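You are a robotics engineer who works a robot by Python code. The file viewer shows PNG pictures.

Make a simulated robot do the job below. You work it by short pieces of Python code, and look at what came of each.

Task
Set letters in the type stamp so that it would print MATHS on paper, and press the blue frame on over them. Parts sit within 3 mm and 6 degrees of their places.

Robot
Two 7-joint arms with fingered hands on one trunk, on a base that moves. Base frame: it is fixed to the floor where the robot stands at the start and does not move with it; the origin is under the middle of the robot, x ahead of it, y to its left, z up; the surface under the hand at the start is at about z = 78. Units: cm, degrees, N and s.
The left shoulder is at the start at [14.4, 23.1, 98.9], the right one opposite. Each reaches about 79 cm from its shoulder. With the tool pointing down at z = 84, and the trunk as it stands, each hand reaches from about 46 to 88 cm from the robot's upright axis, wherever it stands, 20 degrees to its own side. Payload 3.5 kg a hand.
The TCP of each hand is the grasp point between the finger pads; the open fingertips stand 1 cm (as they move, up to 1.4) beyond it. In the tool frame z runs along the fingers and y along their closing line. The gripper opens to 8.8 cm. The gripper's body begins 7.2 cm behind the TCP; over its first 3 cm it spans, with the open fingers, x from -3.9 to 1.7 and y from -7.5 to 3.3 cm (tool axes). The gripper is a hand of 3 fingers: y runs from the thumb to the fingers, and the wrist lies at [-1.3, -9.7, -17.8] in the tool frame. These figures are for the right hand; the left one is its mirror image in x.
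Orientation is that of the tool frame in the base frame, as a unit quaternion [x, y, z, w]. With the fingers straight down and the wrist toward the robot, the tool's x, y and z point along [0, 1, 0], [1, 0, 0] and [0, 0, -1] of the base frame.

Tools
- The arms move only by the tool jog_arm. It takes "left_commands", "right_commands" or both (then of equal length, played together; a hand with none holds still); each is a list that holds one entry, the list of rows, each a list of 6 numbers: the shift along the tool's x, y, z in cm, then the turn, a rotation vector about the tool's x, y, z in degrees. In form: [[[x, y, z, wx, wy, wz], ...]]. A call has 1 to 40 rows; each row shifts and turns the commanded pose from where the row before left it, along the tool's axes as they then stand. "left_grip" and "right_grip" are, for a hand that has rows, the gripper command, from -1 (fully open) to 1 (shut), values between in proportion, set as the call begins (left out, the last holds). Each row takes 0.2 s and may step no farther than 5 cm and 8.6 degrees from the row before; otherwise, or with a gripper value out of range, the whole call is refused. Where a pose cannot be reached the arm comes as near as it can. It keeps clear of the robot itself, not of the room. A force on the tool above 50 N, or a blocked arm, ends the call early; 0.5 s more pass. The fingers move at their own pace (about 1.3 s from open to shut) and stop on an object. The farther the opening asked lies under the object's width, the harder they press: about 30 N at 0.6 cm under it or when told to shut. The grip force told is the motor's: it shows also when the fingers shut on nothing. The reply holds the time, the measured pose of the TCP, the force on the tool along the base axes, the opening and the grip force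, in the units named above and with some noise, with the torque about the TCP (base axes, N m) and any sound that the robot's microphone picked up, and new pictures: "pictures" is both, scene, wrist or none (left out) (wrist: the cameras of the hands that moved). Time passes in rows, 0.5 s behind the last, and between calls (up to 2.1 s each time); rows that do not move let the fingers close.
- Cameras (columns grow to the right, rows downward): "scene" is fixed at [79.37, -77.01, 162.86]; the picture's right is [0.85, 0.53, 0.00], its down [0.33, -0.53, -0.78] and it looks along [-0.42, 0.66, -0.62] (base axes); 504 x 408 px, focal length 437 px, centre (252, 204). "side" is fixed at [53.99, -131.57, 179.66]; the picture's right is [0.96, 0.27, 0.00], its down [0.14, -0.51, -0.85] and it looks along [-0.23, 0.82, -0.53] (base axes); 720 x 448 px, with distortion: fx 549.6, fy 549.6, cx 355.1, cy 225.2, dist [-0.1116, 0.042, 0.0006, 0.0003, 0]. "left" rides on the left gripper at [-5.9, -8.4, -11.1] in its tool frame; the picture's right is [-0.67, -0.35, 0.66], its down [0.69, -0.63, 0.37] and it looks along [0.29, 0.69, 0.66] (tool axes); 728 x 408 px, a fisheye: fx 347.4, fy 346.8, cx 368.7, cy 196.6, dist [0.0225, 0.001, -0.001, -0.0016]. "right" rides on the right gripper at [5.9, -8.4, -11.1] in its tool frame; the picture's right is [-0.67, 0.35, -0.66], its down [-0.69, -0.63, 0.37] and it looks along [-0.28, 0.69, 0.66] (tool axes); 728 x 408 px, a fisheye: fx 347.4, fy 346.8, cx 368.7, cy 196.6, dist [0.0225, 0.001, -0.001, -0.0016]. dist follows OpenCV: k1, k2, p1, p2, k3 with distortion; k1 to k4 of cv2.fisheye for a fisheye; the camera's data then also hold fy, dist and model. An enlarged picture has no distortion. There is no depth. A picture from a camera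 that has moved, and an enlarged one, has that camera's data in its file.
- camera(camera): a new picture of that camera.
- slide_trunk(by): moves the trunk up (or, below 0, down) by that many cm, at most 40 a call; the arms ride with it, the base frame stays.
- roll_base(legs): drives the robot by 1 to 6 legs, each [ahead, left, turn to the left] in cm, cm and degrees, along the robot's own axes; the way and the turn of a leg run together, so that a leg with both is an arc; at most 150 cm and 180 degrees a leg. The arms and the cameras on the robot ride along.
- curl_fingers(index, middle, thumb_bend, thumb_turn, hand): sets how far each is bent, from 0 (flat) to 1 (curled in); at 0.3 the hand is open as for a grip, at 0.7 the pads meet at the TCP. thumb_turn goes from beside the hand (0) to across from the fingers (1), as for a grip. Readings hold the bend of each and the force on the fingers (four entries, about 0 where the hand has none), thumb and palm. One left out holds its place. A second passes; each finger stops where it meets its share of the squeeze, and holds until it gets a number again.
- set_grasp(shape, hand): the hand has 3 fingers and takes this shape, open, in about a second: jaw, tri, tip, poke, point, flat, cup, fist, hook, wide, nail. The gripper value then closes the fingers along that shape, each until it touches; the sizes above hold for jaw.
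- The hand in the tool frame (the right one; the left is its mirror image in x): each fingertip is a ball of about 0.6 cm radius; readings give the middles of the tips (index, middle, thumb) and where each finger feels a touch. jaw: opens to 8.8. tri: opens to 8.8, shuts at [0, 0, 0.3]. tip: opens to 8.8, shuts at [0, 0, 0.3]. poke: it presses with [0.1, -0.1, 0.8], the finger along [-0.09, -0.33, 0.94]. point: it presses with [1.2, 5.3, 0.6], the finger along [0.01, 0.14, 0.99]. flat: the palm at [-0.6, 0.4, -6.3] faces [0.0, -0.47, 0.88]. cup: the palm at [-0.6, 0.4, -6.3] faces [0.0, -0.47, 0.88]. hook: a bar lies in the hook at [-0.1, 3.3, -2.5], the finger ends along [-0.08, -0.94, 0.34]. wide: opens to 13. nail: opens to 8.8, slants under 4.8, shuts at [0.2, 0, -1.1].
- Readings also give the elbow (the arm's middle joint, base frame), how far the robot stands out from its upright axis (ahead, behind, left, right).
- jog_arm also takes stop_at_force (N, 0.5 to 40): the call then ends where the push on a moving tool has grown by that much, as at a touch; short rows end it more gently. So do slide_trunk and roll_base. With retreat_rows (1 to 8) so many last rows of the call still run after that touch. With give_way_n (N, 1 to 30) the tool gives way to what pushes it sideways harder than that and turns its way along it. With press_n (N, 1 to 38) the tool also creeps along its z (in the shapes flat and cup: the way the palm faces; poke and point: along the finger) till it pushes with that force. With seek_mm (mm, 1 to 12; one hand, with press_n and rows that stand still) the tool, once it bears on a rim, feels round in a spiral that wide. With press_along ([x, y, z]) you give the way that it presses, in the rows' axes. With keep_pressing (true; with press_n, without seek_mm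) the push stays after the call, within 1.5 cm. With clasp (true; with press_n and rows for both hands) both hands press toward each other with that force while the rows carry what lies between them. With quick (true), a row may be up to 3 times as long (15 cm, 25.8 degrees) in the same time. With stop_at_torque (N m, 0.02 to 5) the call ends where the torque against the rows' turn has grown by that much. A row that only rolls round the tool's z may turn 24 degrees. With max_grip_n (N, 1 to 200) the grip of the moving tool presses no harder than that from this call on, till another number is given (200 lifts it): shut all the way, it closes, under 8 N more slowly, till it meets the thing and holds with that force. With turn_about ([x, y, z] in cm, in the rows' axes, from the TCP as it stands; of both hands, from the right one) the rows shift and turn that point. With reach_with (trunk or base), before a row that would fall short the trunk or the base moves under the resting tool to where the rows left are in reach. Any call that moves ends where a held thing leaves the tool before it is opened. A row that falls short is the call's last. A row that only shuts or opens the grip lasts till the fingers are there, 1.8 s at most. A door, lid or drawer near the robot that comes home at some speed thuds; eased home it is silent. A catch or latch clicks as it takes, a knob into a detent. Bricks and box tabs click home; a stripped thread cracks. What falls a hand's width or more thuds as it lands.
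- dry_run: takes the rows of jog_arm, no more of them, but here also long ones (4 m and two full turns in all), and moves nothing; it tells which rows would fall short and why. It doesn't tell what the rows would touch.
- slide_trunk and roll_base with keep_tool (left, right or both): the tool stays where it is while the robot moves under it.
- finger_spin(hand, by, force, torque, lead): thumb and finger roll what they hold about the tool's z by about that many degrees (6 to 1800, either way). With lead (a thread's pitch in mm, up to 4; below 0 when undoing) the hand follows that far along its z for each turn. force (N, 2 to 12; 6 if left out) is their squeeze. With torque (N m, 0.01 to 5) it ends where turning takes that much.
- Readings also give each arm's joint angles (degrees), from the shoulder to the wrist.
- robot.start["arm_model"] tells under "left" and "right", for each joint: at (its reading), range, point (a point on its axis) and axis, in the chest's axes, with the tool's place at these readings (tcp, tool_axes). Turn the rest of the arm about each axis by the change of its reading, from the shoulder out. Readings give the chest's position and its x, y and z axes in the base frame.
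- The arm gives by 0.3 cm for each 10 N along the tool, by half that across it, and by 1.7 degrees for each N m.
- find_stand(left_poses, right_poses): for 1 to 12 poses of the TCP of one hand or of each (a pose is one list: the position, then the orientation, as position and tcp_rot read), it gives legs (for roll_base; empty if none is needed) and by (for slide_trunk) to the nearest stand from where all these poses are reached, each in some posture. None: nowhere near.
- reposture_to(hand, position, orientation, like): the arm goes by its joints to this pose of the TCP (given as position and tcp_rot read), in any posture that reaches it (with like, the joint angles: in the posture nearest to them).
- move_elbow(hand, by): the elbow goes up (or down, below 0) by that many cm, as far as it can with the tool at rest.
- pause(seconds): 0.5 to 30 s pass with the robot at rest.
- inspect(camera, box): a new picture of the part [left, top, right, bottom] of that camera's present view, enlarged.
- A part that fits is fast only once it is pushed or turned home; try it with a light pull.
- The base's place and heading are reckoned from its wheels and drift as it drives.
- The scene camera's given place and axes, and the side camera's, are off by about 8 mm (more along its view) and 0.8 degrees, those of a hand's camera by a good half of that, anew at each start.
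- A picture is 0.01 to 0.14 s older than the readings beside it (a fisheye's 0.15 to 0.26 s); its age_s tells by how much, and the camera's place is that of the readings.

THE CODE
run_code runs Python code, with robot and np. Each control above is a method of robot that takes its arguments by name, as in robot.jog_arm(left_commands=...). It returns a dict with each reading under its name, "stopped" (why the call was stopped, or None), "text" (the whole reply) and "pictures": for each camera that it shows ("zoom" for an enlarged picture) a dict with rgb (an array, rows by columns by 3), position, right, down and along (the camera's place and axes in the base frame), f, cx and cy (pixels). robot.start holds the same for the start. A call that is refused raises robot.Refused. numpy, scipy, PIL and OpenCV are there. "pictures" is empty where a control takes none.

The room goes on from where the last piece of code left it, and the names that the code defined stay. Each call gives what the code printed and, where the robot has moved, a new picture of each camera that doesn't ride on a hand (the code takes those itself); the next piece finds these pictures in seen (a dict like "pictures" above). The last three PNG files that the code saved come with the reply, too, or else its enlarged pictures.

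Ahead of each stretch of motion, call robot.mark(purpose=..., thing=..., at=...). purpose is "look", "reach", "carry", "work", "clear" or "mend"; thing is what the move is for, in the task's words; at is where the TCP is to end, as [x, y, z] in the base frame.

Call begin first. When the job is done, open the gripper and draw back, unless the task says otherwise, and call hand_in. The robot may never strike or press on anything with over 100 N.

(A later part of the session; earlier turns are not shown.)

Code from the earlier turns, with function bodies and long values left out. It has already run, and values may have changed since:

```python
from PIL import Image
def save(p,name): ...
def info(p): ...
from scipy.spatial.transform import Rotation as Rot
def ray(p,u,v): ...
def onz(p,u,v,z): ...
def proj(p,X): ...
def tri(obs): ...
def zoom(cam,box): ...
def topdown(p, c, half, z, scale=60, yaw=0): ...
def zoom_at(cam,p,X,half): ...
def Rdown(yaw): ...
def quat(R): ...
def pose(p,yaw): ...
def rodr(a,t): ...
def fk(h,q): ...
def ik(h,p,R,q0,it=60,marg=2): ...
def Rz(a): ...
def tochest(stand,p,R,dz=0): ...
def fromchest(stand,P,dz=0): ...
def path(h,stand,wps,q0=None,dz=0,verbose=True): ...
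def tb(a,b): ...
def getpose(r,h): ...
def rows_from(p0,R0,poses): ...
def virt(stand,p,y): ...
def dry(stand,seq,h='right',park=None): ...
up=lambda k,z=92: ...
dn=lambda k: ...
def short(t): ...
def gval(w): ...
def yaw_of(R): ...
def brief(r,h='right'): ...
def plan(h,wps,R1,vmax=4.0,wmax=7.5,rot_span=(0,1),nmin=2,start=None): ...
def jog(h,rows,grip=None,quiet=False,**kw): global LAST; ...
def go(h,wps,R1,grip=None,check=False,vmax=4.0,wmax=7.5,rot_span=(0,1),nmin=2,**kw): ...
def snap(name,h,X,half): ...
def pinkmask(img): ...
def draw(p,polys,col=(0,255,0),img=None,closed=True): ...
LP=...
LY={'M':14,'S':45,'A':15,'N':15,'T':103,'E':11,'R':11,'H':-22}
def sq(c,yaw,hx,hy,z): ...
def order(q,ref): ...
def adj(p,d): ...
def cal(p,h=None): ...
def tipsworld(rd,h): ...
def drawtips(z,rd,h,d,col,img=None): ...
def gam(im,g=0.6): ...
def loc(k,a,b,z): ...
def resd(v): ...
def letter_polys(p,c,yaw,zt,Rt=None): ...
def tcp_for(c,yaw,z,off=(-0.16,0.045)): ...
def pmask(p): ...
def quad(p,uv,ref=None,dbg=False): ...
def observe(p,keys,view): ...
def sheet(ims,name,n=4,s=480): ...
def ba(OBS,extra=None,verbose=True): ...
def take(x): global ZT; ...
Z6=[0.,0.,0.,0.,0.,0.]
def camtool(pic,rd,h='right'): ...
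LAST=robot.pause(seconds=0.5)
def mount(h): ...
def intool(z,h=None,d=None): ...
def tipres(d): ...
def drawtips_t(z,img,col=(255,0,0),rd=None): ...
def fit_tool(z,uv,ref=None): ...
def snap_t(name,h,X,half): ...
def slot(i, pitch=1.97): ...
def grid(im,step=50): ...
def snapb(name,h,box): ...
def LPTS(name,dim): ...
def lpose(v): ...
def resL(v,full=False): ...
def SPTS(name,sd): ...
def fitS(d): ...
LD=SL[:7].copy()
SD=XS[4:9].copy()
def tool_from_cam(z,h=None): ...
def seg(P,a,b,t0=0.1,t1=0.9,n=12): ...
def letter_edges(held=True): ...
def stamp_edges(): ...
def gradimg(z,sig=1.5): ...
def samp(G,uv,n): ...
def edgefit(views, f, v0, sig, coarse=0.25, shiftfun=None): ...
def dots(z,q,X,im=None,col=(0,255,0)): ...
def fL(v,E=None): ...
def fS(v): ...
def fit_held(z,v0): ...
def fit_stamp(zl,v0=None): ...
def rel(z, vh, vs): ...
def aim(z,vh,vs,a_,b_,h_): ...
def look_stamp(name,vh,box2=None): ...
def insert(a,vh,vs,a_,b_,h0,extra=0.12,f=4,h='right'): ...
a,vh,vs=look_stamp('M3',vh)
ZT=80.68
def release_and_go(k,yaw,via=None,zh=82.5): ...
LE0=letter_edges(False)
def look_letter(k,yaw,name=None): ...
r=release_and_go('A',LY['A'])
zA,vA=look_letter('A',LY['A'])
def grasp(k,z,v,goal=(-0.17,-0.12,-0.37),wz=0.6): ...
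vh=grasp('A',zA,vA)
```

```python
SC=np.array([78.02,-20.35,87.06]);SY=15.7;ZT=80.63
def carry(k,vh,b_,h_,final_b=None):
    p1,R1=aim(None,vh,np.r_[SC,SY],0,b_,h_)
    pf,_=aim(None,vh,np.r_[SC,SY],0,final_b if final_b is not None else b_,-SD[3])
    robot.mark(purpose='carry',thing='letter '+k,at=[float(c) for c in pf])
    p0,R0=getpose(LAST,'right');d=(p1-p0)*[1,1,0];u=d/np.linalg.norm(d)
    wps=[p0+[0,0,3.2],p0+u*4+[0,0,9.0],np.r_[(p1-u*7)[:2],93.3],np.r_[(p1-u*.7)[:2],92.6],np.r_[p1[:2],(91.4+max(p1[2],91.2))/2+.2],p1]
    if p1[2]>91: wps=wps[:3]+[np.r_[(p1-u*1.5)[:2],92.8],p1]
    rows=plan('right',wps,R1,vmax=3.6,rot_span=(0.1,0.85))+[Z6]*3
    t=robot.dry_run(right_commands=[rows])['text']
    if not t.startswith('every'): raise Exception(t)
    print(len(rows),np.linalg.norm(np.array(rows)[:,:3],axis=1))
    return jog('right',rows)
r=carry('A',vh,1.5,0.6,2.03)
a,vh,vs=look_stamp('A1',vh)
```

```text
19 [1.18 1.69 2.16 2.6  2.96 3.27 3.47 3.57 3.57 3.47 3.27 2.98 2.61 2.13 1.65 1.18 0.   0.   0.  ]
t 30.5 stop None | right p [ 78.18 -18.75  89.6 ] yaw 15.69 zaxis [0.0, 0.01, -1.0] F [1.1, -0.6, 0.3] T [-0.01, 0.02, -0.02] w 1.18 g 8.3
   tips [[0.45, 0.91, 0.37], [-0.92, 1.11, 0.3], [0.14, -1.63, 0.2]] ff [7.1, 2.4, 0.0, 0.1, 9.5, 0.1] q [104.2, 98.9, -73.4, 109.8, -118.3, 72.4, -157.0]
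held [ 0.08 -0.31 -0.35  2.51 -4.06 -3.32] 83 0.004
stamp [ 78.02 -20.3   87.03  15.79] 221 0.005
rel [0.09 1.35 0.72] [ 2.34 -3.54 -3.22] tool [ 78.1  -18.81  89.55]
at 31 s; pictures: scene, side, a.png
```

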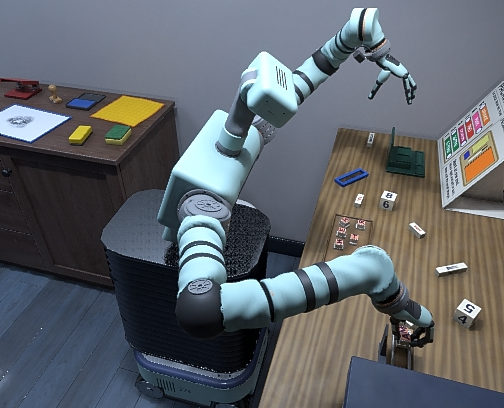

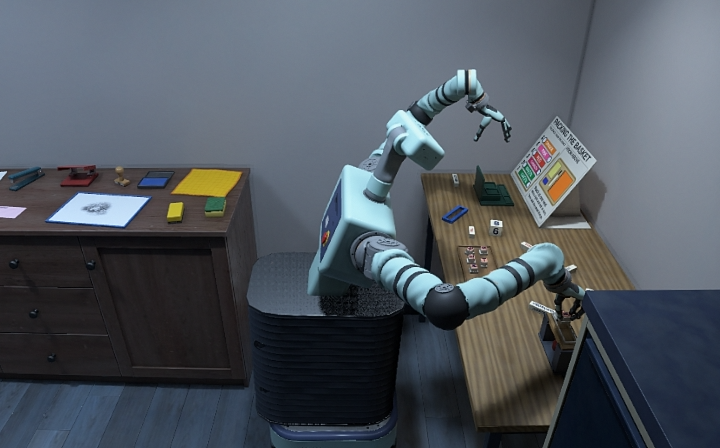

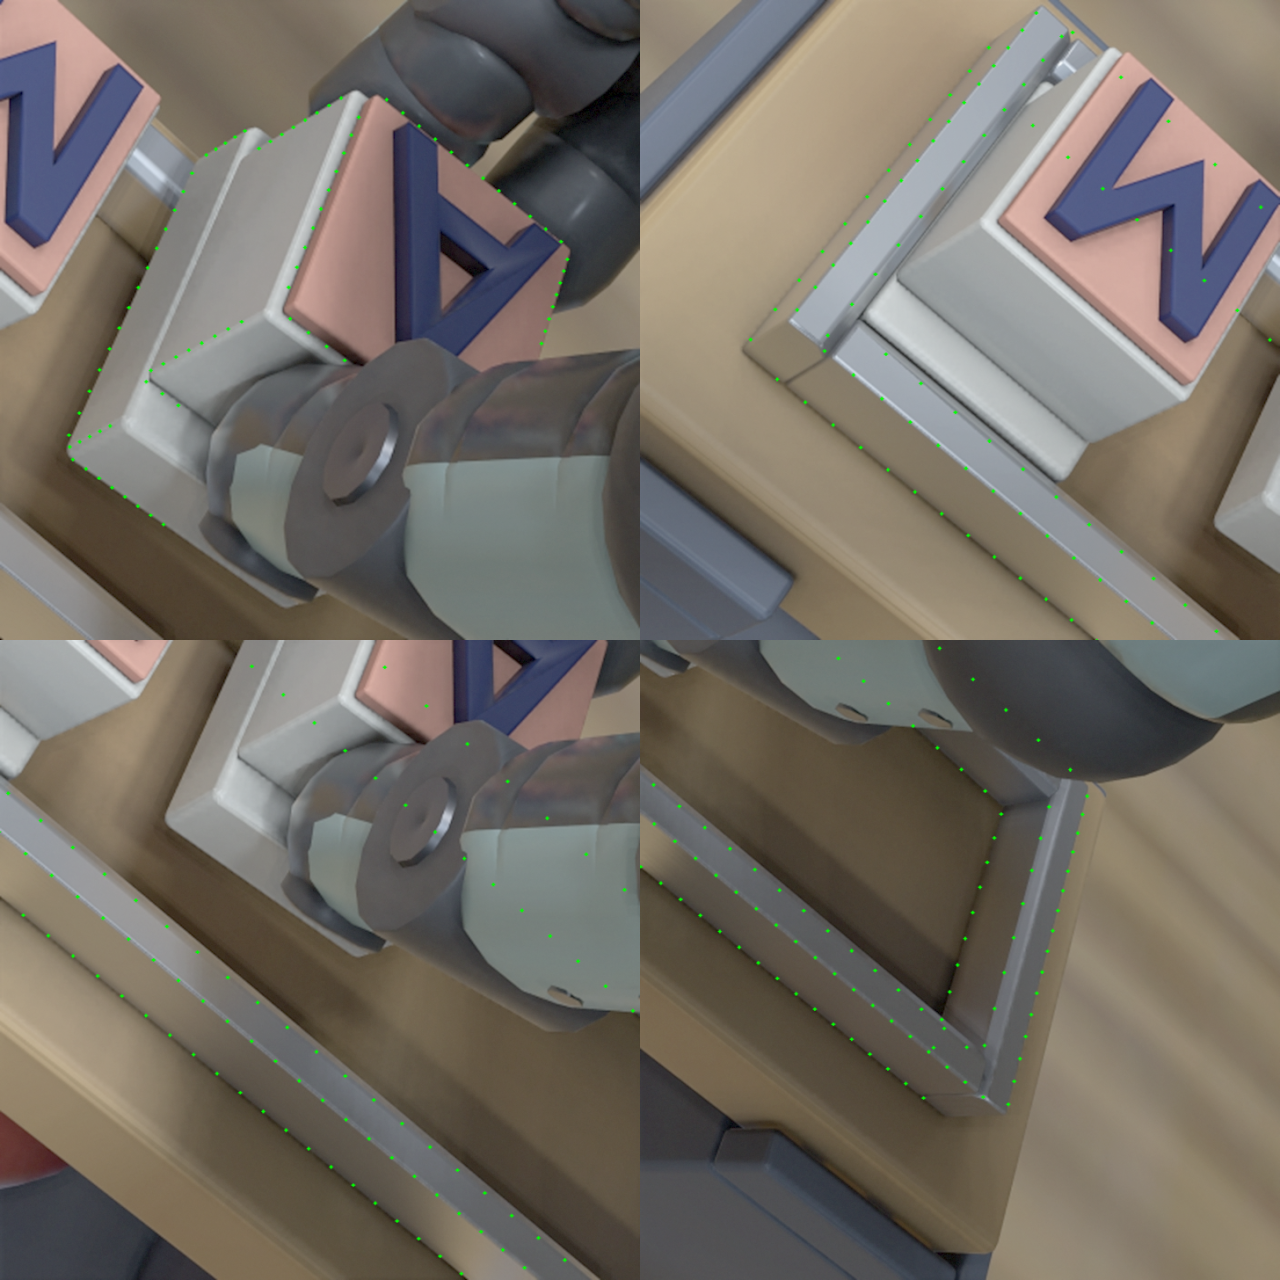

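```python
def set_edges():
    P=lambda k:LPTS(k,LD);E=[]
    for a_,b_,t0,t1,n in [('tln','jln',.15,.9,8),('trn','jrn',.15,.9,6),('plf','prf',.05,.95,10),('prf','prn',.05,.9,8),('jln','jrn',.05,.95,10),('fln','jln',.2,.8,3),('frn','jrn',.2,.8,3)]:
        E+=seg(P,a_,b_,t0,t1,n)
    Q=lambda k:np.array(LPTS(k,LD))+[0,0,LD[3]*.6]
    E+=seg(Q,'pln','plf',.1,.9,10)+seg(Q,'pln','prn',.05,.9,10)
    return np.array([e[0] for e in E]),np.array([e[1] for e in E])
LES=set_edges()
def fit_set(name,vs,b0,h='right'):
    full=cal(robot.camera(camera=h)['pictures'][h],h)
    u,v=proj(full,vs[:3]+Rz(vs[3])@[-.2,b0,.8])[0];v=np.clip(v,50,358)
    z=snapb(name,h,[u-50,v-50,u+50,v+50]);q=cal(z)
    def f(x):
        R=Rdown(vs[3]+x[2]);t=vs[:3]+Rz(vs[3])@[x[0],x[1],LD[5]-SD[3]+x[3]];return LES[0]@R.T+t,LES[1]@R.T
    def sh(x,dx):
        c=vs[:3]+Rz(vs[3])@[x[0],x[1],1];dd=dx-(q['position']-c)*dx[2]/(q['position'][2]-c[2]);dd=Rz(vs[3]).T@dd;return x+[dd[0],dd[1],0,0]
    x,n,e=edgefit([q],f,[0,b0,0,0],[.2,.2,3,.005],coarse=.2,shiftfun=sh);print(name,'a,b,yaw,dz',x,n,round(e,3))
    return x,dots(z,q,f(x)[0])
xM,im=fit_set('M_in',vs,4.0);Image.fromarray(im).save('b.png')
```

```text
M_in a,b,yaw,dz [ 0.    4.   -0.44  0.  ] 68 0.007
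at 31 s; pictures: b.png
```

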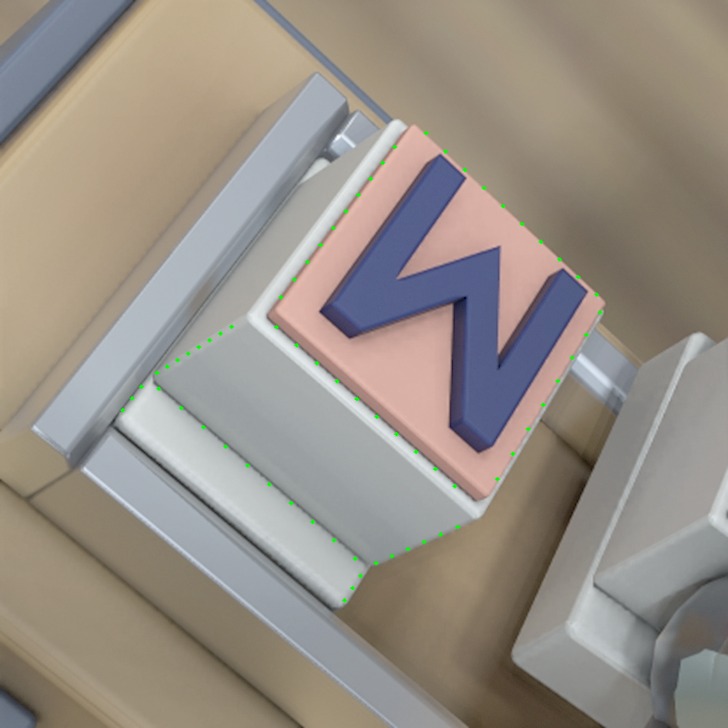

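```python
def insert(a,vh,vs,a_,b_,h0,extra=0.12,f=4,h='right',slide=0):
    p1,R1=aim(a,vh,vs,a_,b_,h0);p0,R0=tool_from_cam(a)
    Rm=Rot.from_rotvec(Rot.from_matrix(R1@R0.T).as_rotvec()*.6).as_matrix()@R0
    D=np.linspace(0,h0+SD[3]+extra,6)[1:];eb=Rz(vs[3])@[0,1,0]
    poses=[(p0+(p1-p0)*[.7,.7,.5],Rm),(p1,R1)]+[(p1-[0,0,d]+eb*slide*np.clip((i-1)/2,0,1),R1) for i,d in enumerate(D)]
    rows=rows_from(p0,R0,poses)+[Z6]*2;print(np.sum(rows,0))
    return jog(h,rows,stop_at_force=f)
r=insert(a,vh,vs,0,1.94,0.3)
print(r.get('right_mean force'),r.get('right_touch'))
def look_in(name,vh,prev=None):
    a=snapb(name+'L','right',[305,215,395,305])
    full=robot.camera(camera='right')['pictures']['right'];fc=cal(full,'right');zl=[]
    for i,bb in enumerate((4.3,0,-4.3)):
        u,v=proj(fc,SC+Rz(SY)@[-.5,bb,-.3])[0];u=np.clip(u,48,680);v=np.clip(v,48,360)
        zl.append(snapb(name+'e%d'%i,'right',[u-48,v-48,u+48,v+48]))
    vs=fit_stamp(zl)
    P=lambda k:LPTS(k,LD);Q=lambda k:np.array(LPTS(k,LD))+[0,0,LD[3]*.6]
    E=seg(P,'tln','jln',.1,.9,10)+seg(P,'plf','prf',.05,.95,12)+seg(P,'prf','prn',.05,.45,8)+seg(P,'jln','jrn',.03,.17,3)+seg(Q,'pln','plf',.1,.9,10)+seg(Q,'pln','prn',.05,.3,5)+seg(P,'fln','jln',.2,.8,3)
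    E=(np.array([e[0] for e in E]),np.array([e[1] for e in E]))
    v,n,e=edgefit([intool(a)],lambda v:fL(v,E),vh,[.05,.05,.05,2,2,3],coarse=.12);print('held',v,n,round(e,3))
    sheet([dots(a,intool(a),fL(v,E)[0])]+[dots(z,cal(z),fS(vs)[0]) for z in zl],'a.png',2,640)
    print('rel',*rel(a,v,vs),'tool',tool_from_cam(a)[0])
    return a,v,vs
a,vh,vs=look_in('A2',vh)
xM,im=fit_set('M_in',vs,4.0);Image.fromarray(im).save('b.png')
```

```text
[ 0.36 -0.23  1.61 -2.36  3.53  3.21]
t 32.5 stop None | right p [ 77.78 -18.44  88.21] yaw 12.18 zaxis [0.022, 0.078, -0.997] F [0.9, 1.0, 4.1] T [0.0, 0.04, 0.02] w 1.05 g 8.8
   tips [[0.45, 0.91, 0.37], [-0.92, 1.11, 0.3], [0.04, -1.71, 0.29]] ff [7.9, 2.0, 0.0, 0.0, 9.8, 0.1] q [100.9, 100.1, -73.3, 112.5, -119.9, 66.7, -147.4]
[0.17, 0.35, 3.18] [[0.56, 0.6, 0.37], [-0.85, 0.62, 0.31], [0.11, -1.3, 0.29]]
stamp [ 78.24 -20.35  87.12  15.5 ] 209 0.005
held [ 0.12 -0.3  -0.34  2.32 -4.25 -1.3 ] 49 0.005
rel [-0.01  2.05 -0.7 ] [ 0.1  -0.22  1.99] tool [ 78.   -18.39  88.24]
M_in a,b,yaw,dz [ 0.01  4.   -0.66  0.  ] 67 0.007
at 33 s; pictures: scene, side, a.png, b.png
```

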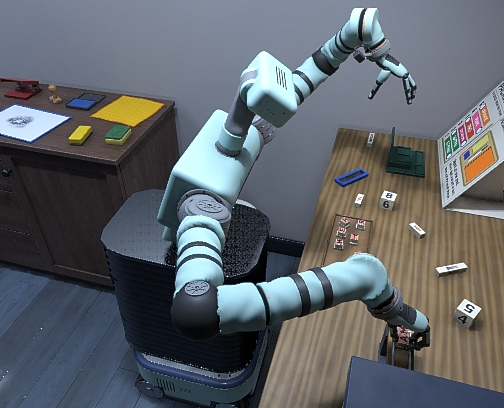

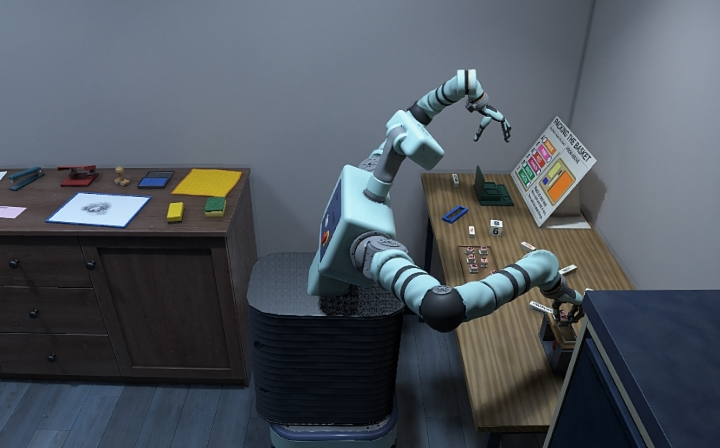

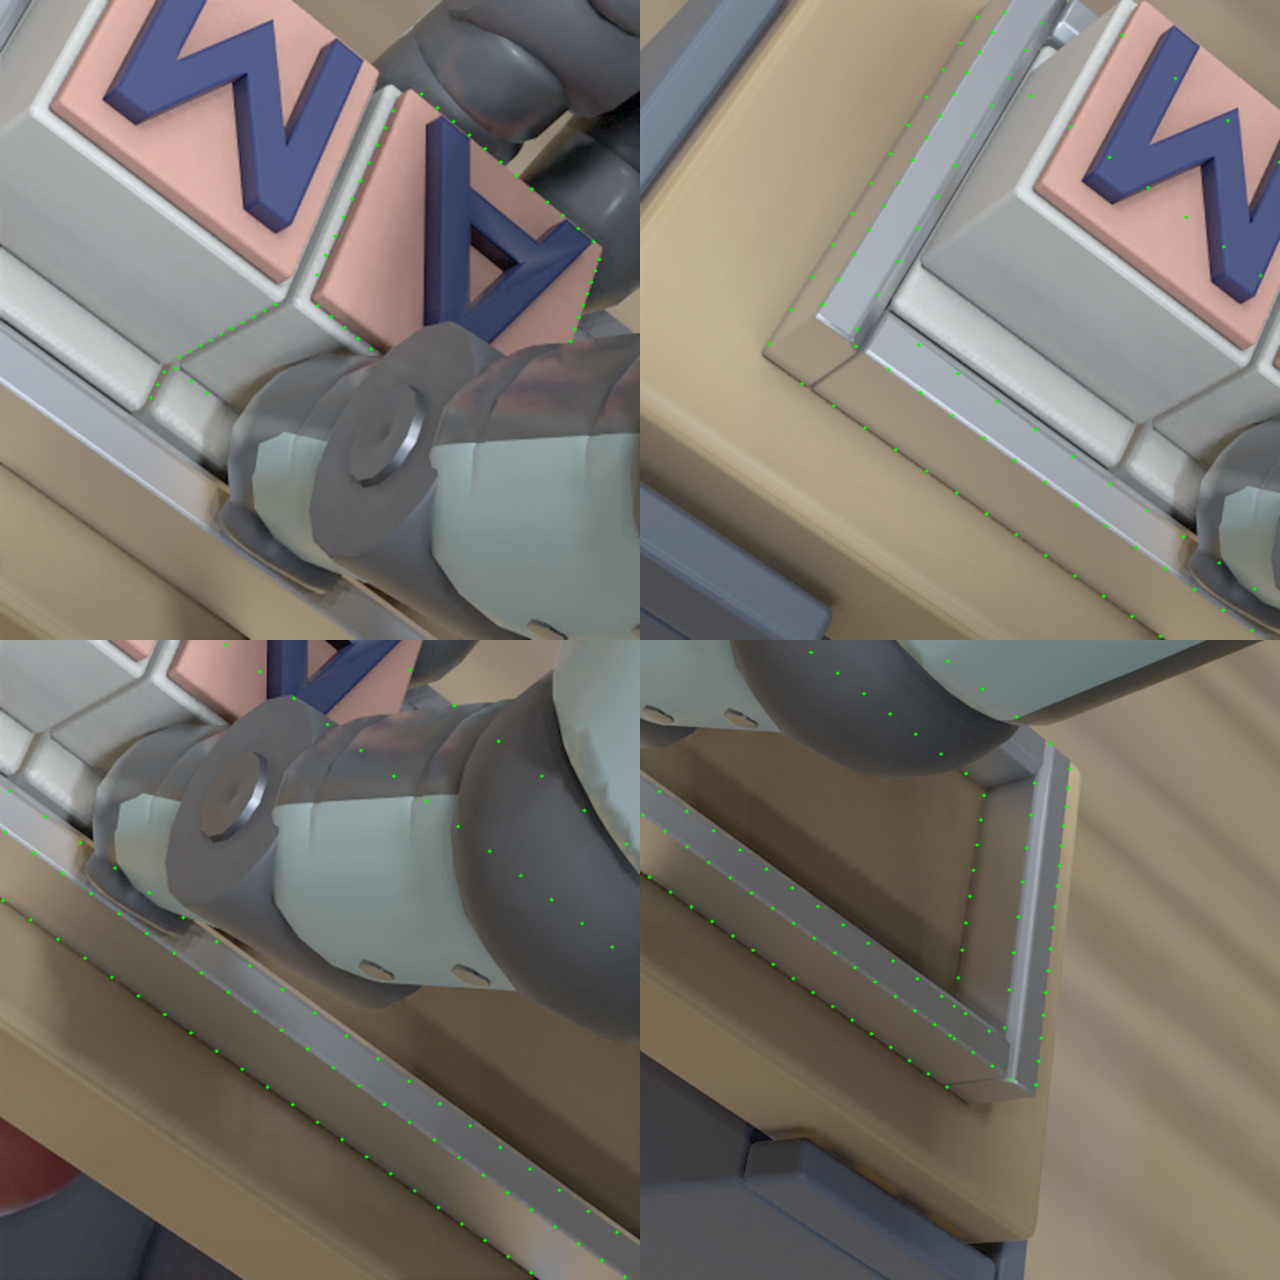

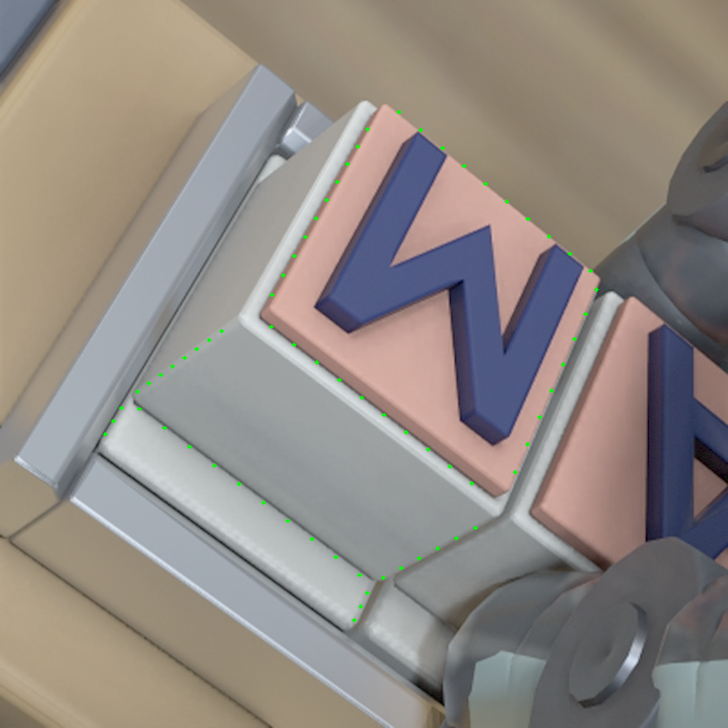

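```python
LY['T']=LY['T']-180 if LY['T']>0 else LY['T']
r=release_and_go('T',LY['T'],zh=82.6)
zT,vT=look_letter('T',LY['T'])
save(zoom('scene',[375,315,425,365]),'b.png')
```

```text
t 39.8 stop None | right p [56.52 12.57 82.78] yaw -77.03 zaxis [0.004, 0.002, -1.0] F [0.2, -0.2, -0.7] T [-0.02, -0.02, 0.03] w 3.87 g 0.1
   tips [[0.45, 2.51, 0.28], [-0.85, 2.5, 0.32], [-0.03, -2.67, 0.19]] ff [0.0, 0.0, 0.0, 0.1, 0.1, 0.0] q [131.3, 21.6, -94.3, 85.5, -123.9, 142.0, -55.3]
pred [-0.15 -0.27  2.11 -0.12 -0.22  0.36] fit [-0.2  -0.46  1.91 -0.04 -0.71  0.32] 68 0.002 world [56.28 12.89 80.83] -77.27342097338838
at 40 s; pictures: scene, side, a.png, b.png
```

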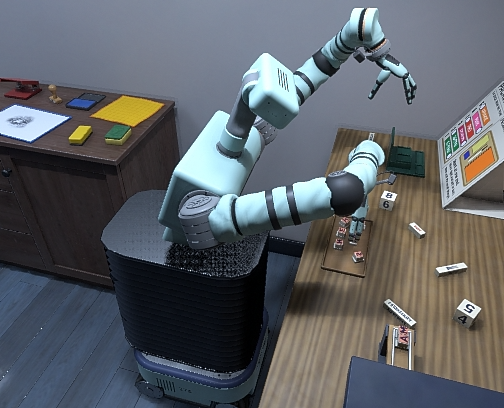

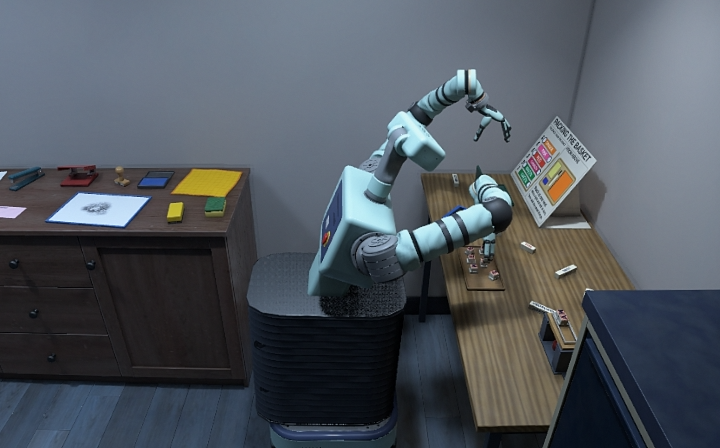

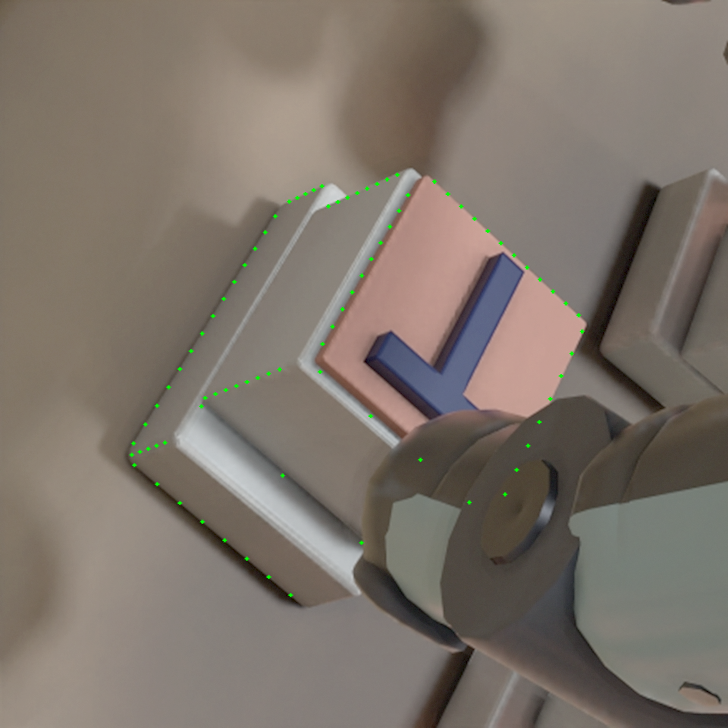

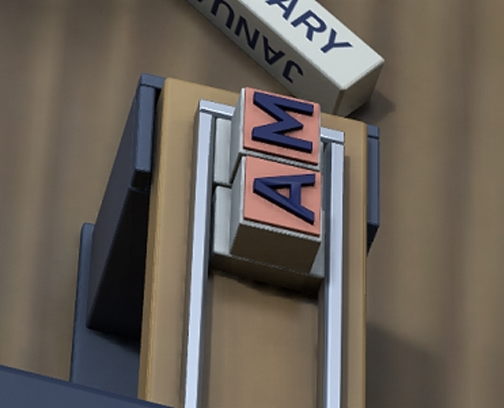

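```python
vh=grasp('T',zT,vT,goal=(-0.24,-0.2,-0.40),wz=0.9)
```

```text
[-0.05 -0.14  2.49 -0.12 -0.22  0.32]
t 42.4 stop None | right p [56.64 12.7  80.31] yaw -77.71 zaxis [0.002, -0.002, -1.0] F [0.1, 0.1, -0.3] T [-0.06, 0.0, -0.02] w 1.47 g 8.9
   tips [[0.47, 1.08, 0.29], [-0.92, 1.16, 0.31], [-0.03, -1.6, 0.3]] ff [4.3, 1.6, 0.1, 0.1, 6.0, 0.0] q [128.4, 20.1, -94.7, 84.6, -124.7, 140.2, -52.8]
[[0.49, 0.81, 0.26], [-0.97, 0.79, 0.34], [0.01, -1.16, 0.33]]
held [-0.31 -0.3  -0.47 -0.19 -0.69  0.77] 78 0.005
at 42 s; pictures: scene, side, a.png
```

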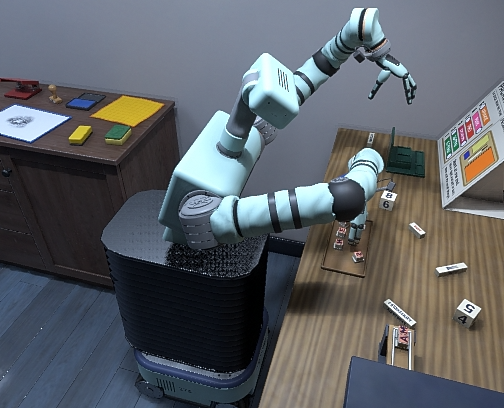

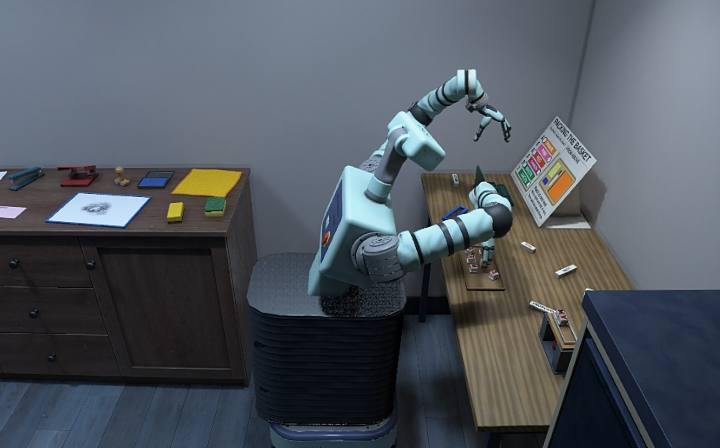

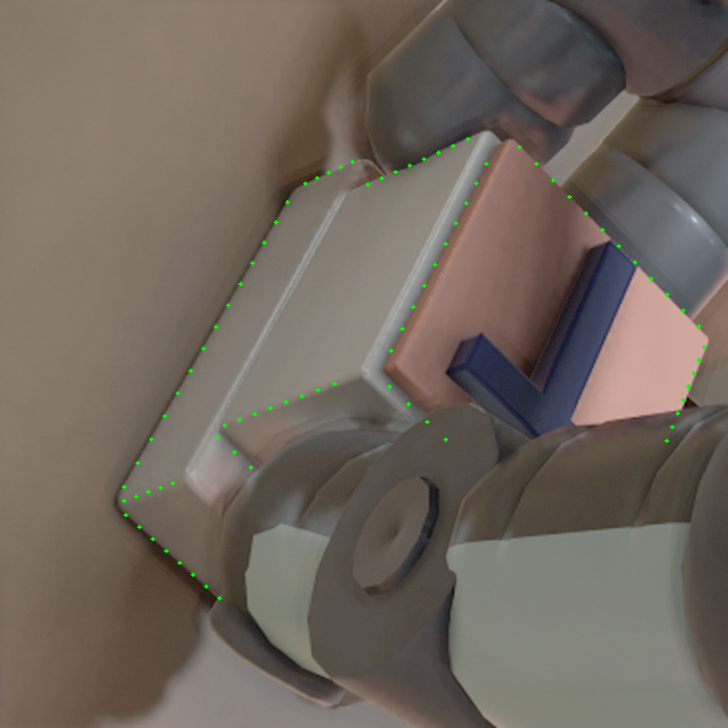

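```python
SC=np.array([78.12,-20.32,87.06]);SY=15.7
ve=vh+[0.03,0.08,-0.03,2.0,-1.5,-2.0]
r=carry('T',ve,-0.5,0.6,0.05)
a,vh,vs=look_stamp('T1',ve)
xA,im=fit_set('A_in',vs,2.0);xM,im2=fit_set('M_in',vs,4.0);sheet([im,im2],'b.png',2,600)
```

```text
26 [0.9  1.2  1.49 1.76 2.01 2.24 2.44 2.63 2.77 2.87 2.93 2.95 2.93 2.87 2.77 2.63 2.46 2.25 2.02 1.76 1.41 1.2  0.9  0.   0.   0.  ]
t 48.4 stop None | right p [ 78.09 -20.45  89.16] yaw 14.06 zaxis [0.018, 0.042, -0.999] F [-0.2, -0.7, -0.7] T [0.02, 0.01, 0.01] w 1.37 g 7.9
   tips [[0.47, 1.08, 0.29], [-0.95, 1.14, 0.29], [-0.03, -1.6, 0.3]] ff [5.3, 2.5, 0.1, 0.0, 7.8, 0.0] q [126.9, 102.5, -100.9, 110.9, -114.4, 63.4, -153.4]
held [-0.32 -0.27 -0.52  0.31 -3.25 -1.07] 47 0.005
stamp [ 78.1  -20.62  87.11  15.52] 173 0.004
rel [-0.21 -0.07  0.47] [-1.34 -1.15  0.18] tool [ 78.04 -20.32  89.24]
A_in a,b,yaw,dz [ 0.08  1.91 -0.43 -0.  ] 35 0.002
M_in a,b,yaw,dz [ 0.01  4.17 -0.13  0.  ] 45 0.002
at 48 s; pictures: scene, side, a.png, b.png
```

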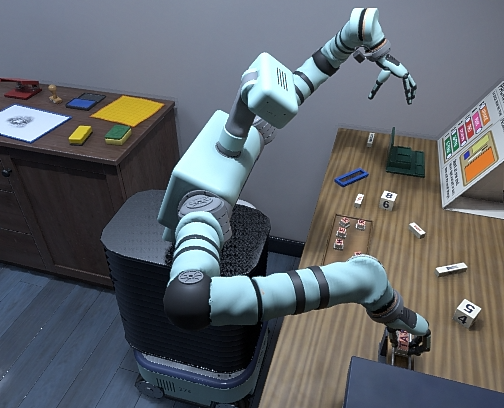

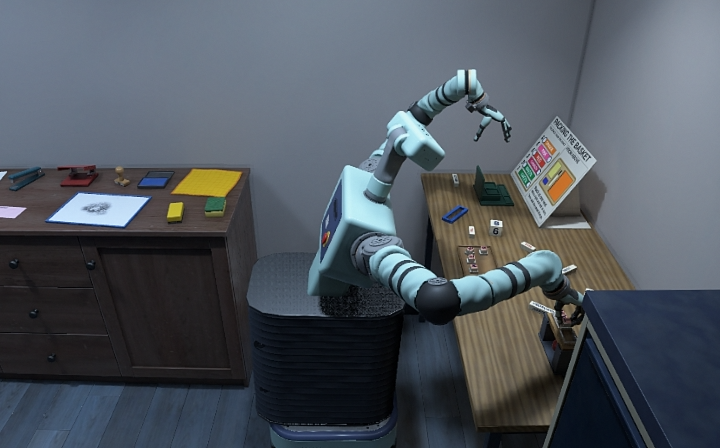

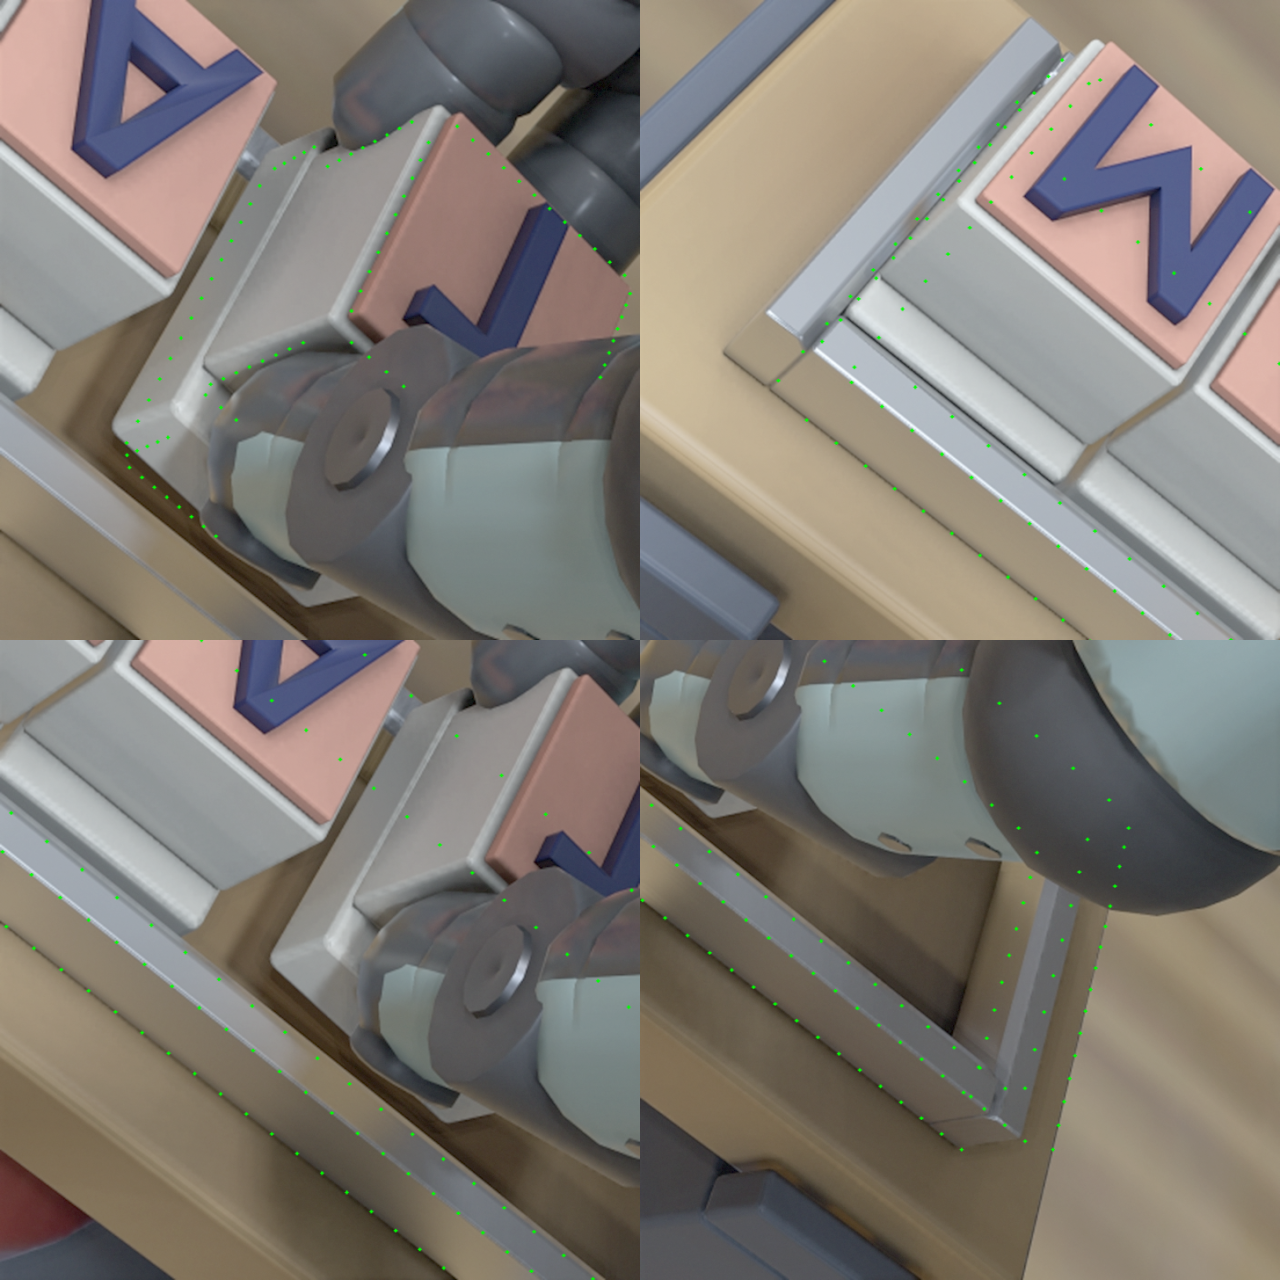

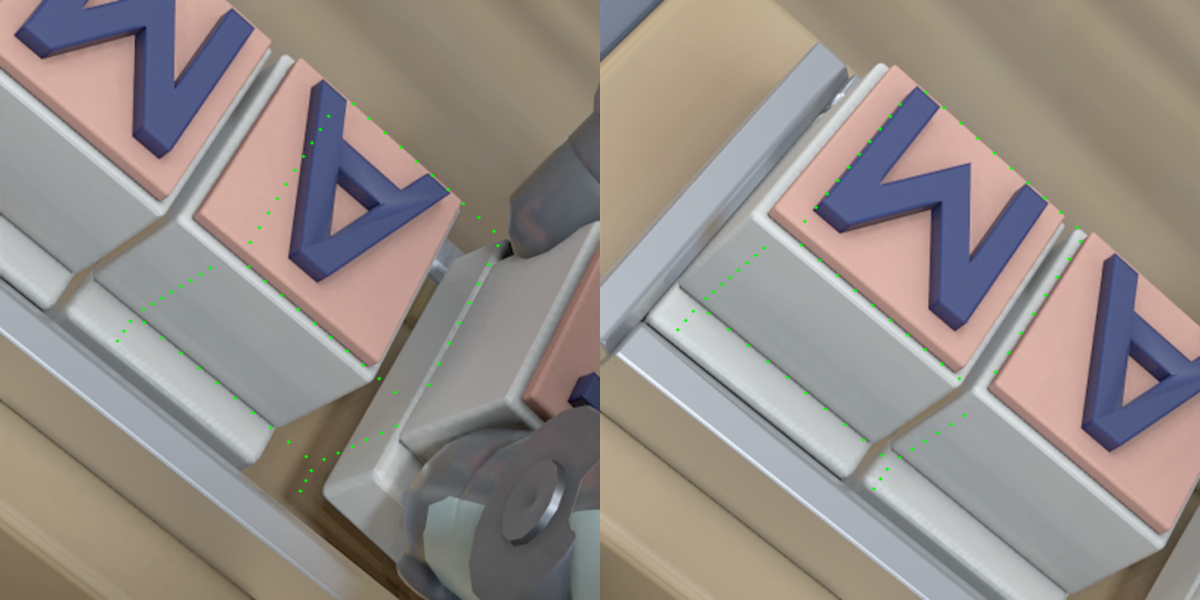

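```python
_GC={}
_gradimg=gradimg
def gradimg(z,sig=1.5):
    key=id(z['rgb'])
    if key not in _GC or _GC[key][0] is not z['rgb']:
        if len(_GC)>20:_GC.clear()
        _GC[key]=(z['rgb'],_gradimg(z,sig))
    return _GC[key][1]
def score(views,f,v):
    s=0
    for q in views:
        X,D=f(v);uv=proj(q,X);d=proj(q,X+.05*D)-uv;d/=np.linalg.norm(d,axis=1)[:,None];n=np.stack([-d[:,1],d[:,0]],1)
        o=np.array([-2,0,2.]);s+=np.sqrt(np.minimum(samp(gradimg(q),uv[:,None]+n[:,None]*o[None,:,None],n).max(1),.08)).sum()
    return s
def multifit(views,f,starts,sig,**kw):
    R_=[]
    for v0 in starts:
        v,n,e=edgefit(views,f,v0,sig,**kw);R_.append((score(views,f,v),n,e,v))
    R_.sort(key=lambda t:-t[0]);return R_
def fit_held(z,v0,E=None):
    q=intool(z);rng=np.random.default_rng(0)
    starts=[np.array(v0)]+[np.array(v0)+np.r_[0,0,0,rng.normal(0,2.5,3)] for _ in range(14)]
    R_=multifit([q],lambda v:fL(v,E),starts,[.07,.07,.07,4,4,4],coarse=.2);s,n,e,v=R_[0]
    print('held',v,n,round(e,3),[round(float(t[0]),1) for t in R_[:6]],'2nd',R_[1][3]);return v
def fit_stamp(zl,v0=None):
    qs=[cal(z) for z in zl];v0=np.r_[SC,SY] if v0 is None else v0
    sh=lambda v,dx:np.r_[v[:3]+dx-(qs[0]['position']-v[:3])*dx[2]/(qs[0]['position'][2]-v[2]),v[3]]
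    starts=[v0+np.r_[Rz(SY)@[0,db,dz],dy] for db in (-.35,0,.35) for dz in (-.12,.12) for dy in (0,)]
    R_=multifit(qs,fS,starts,[.3,.3,.08,1],coarse=.25,shiftfun=sh);s,n,e,v=R_[0]
    print('stamp',v,n,round(e,3),[round(float(t[0]),1) for t in R_]);return v
a,vh,vs=look_stamp('T1',ve)
xA,im=fit_set('A_in',vs,2.0);xM,im2=fit_set('M_in',vs,4.0);sheet([im,im2],'b.png',2,600)
```

```text
held [-0.31 -0.23 -0.51 -0.27  0.25  1.46] 73 0.006 [19.4, 19.4, 19.4, 19.4, 19.4, 19.3] 2nd [-0.31 -0.26 -0.52 -1.47  0.19  0.63]
stamp [ 77.98 -20.24  87.14  15.5 ] 202 0.004 [55.3, 55.3, 55.3, 51.3, 50.1, 50.1]
rel [-0.13 -0.33  0.44] [-1.92  2.37  2.66] tool [ 78.04 -20.32  89.24]
A_in a,b,yaw,dz [ 0.08  1.99 -0.05  0.  ] 68 0.006
M_in a,b,yaw,dz [0.01 4.01 0.03 0.  ] 66 0.009
at 48 s; pictures: a.png, b.png
```

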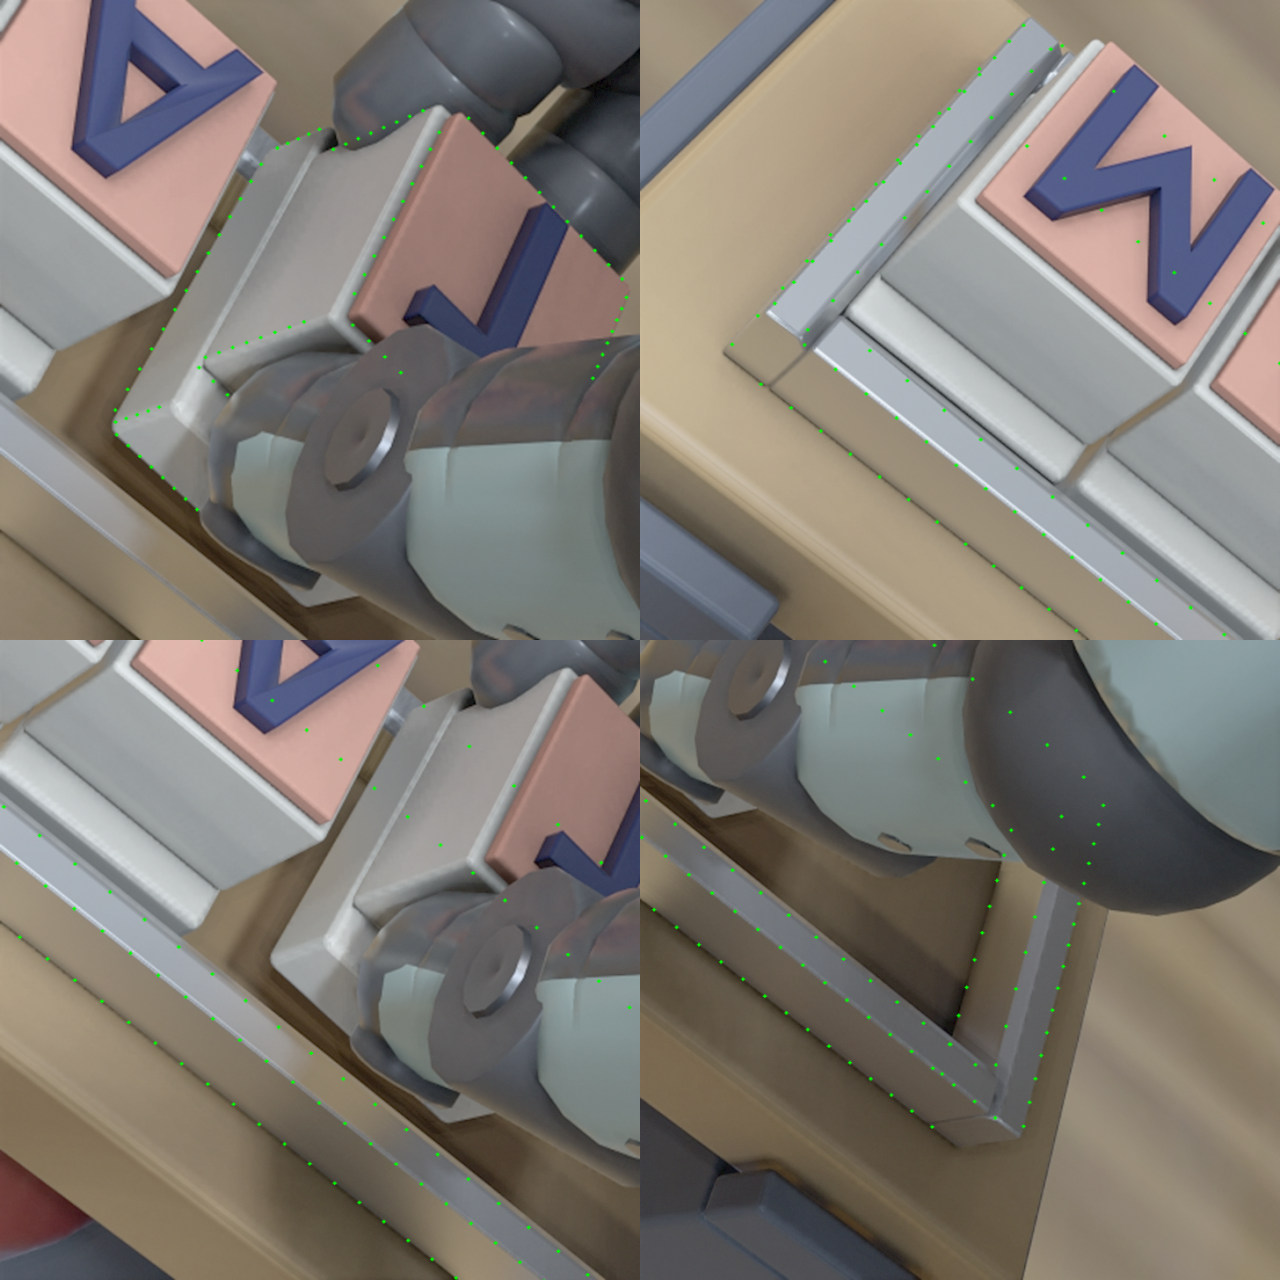

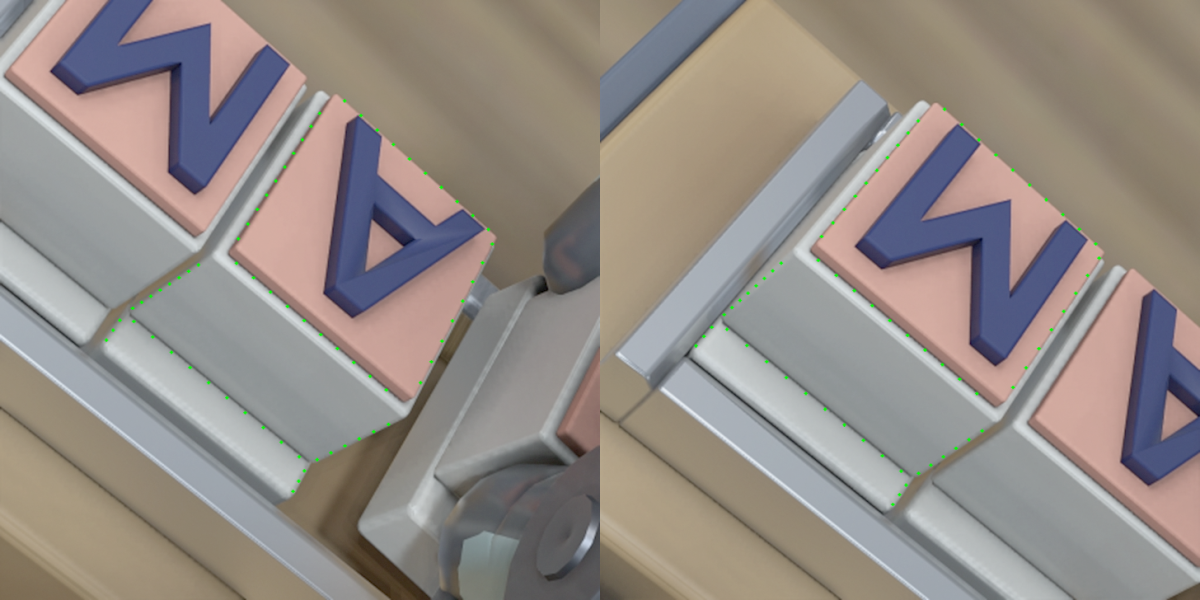

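```python
vh[3:]=[-0.7,0.2,1.1]
r=insert(a,vh,vs,0.02,-0.2,0.3,slide=0.28)
print(r.get('right_mean force'),r.get('right_touch'))
a,vh,vs=look_in('T2',vh)
xA,im=fit_set('A_in',vs,2.0);xM,im2=fit_set('M_in',vs,4.0);sheet([im,im2],'b.png',2,600)
```

```text
[ 0.48  0.21  1.36  2.39 -2.3  -2.29]
t 50.1 stop stopped in row 6 (right hand): the force on the tool changed by as much as was asked; the commanded pose now lies on the row's line, as far along as the tool got | right p [ 78.39 -20.05  88.59] yaw 16.83 zaxis [-0.01, -0.0, -1.0] F [-1.6, 0.4, 1.8] T [-0.01, 0.01, -0.03] w 1.37 g 8.1
   tips [[0.47, 1.08, 0.29], [-0.87, 1.26, 0.2], [-0.06, -1.57, 0.17]] ff [4.9, 2.9, 0.1, 0.0, 9.1, 0.1] q [126.4, 100.2, -100.9, 108.5, -112.8, 64.7, -158.2]
None [[0.45, 0.67, 0.36], [-0.93, 0.71, 0.37], [-0.16, -1.23, 0.12]]
stamp [ 78.17 -20.48  87.12  15.67] 195 0.004 [53.7, 53.7, 53.4, 49.9, 45.6, 45.5]
held [-0.35 -0.19 -0.53  0.61  0.11 -1.01] 37 0.004
rel [ 0.1  -0.14 -0.04] [ 1.22  0.27 -2.25] tool [ 78.43 -20.2   88.7 ]
A_in a,b,yaw,dz [ 0.07  1.99 -0.2   0.  ] 68 0.007
M_in a,b,yaw,dz [0.   4.01 0.05 0.  ] 65 0.007
at 50 s; pictures: scene, side, a.png, b.png
```

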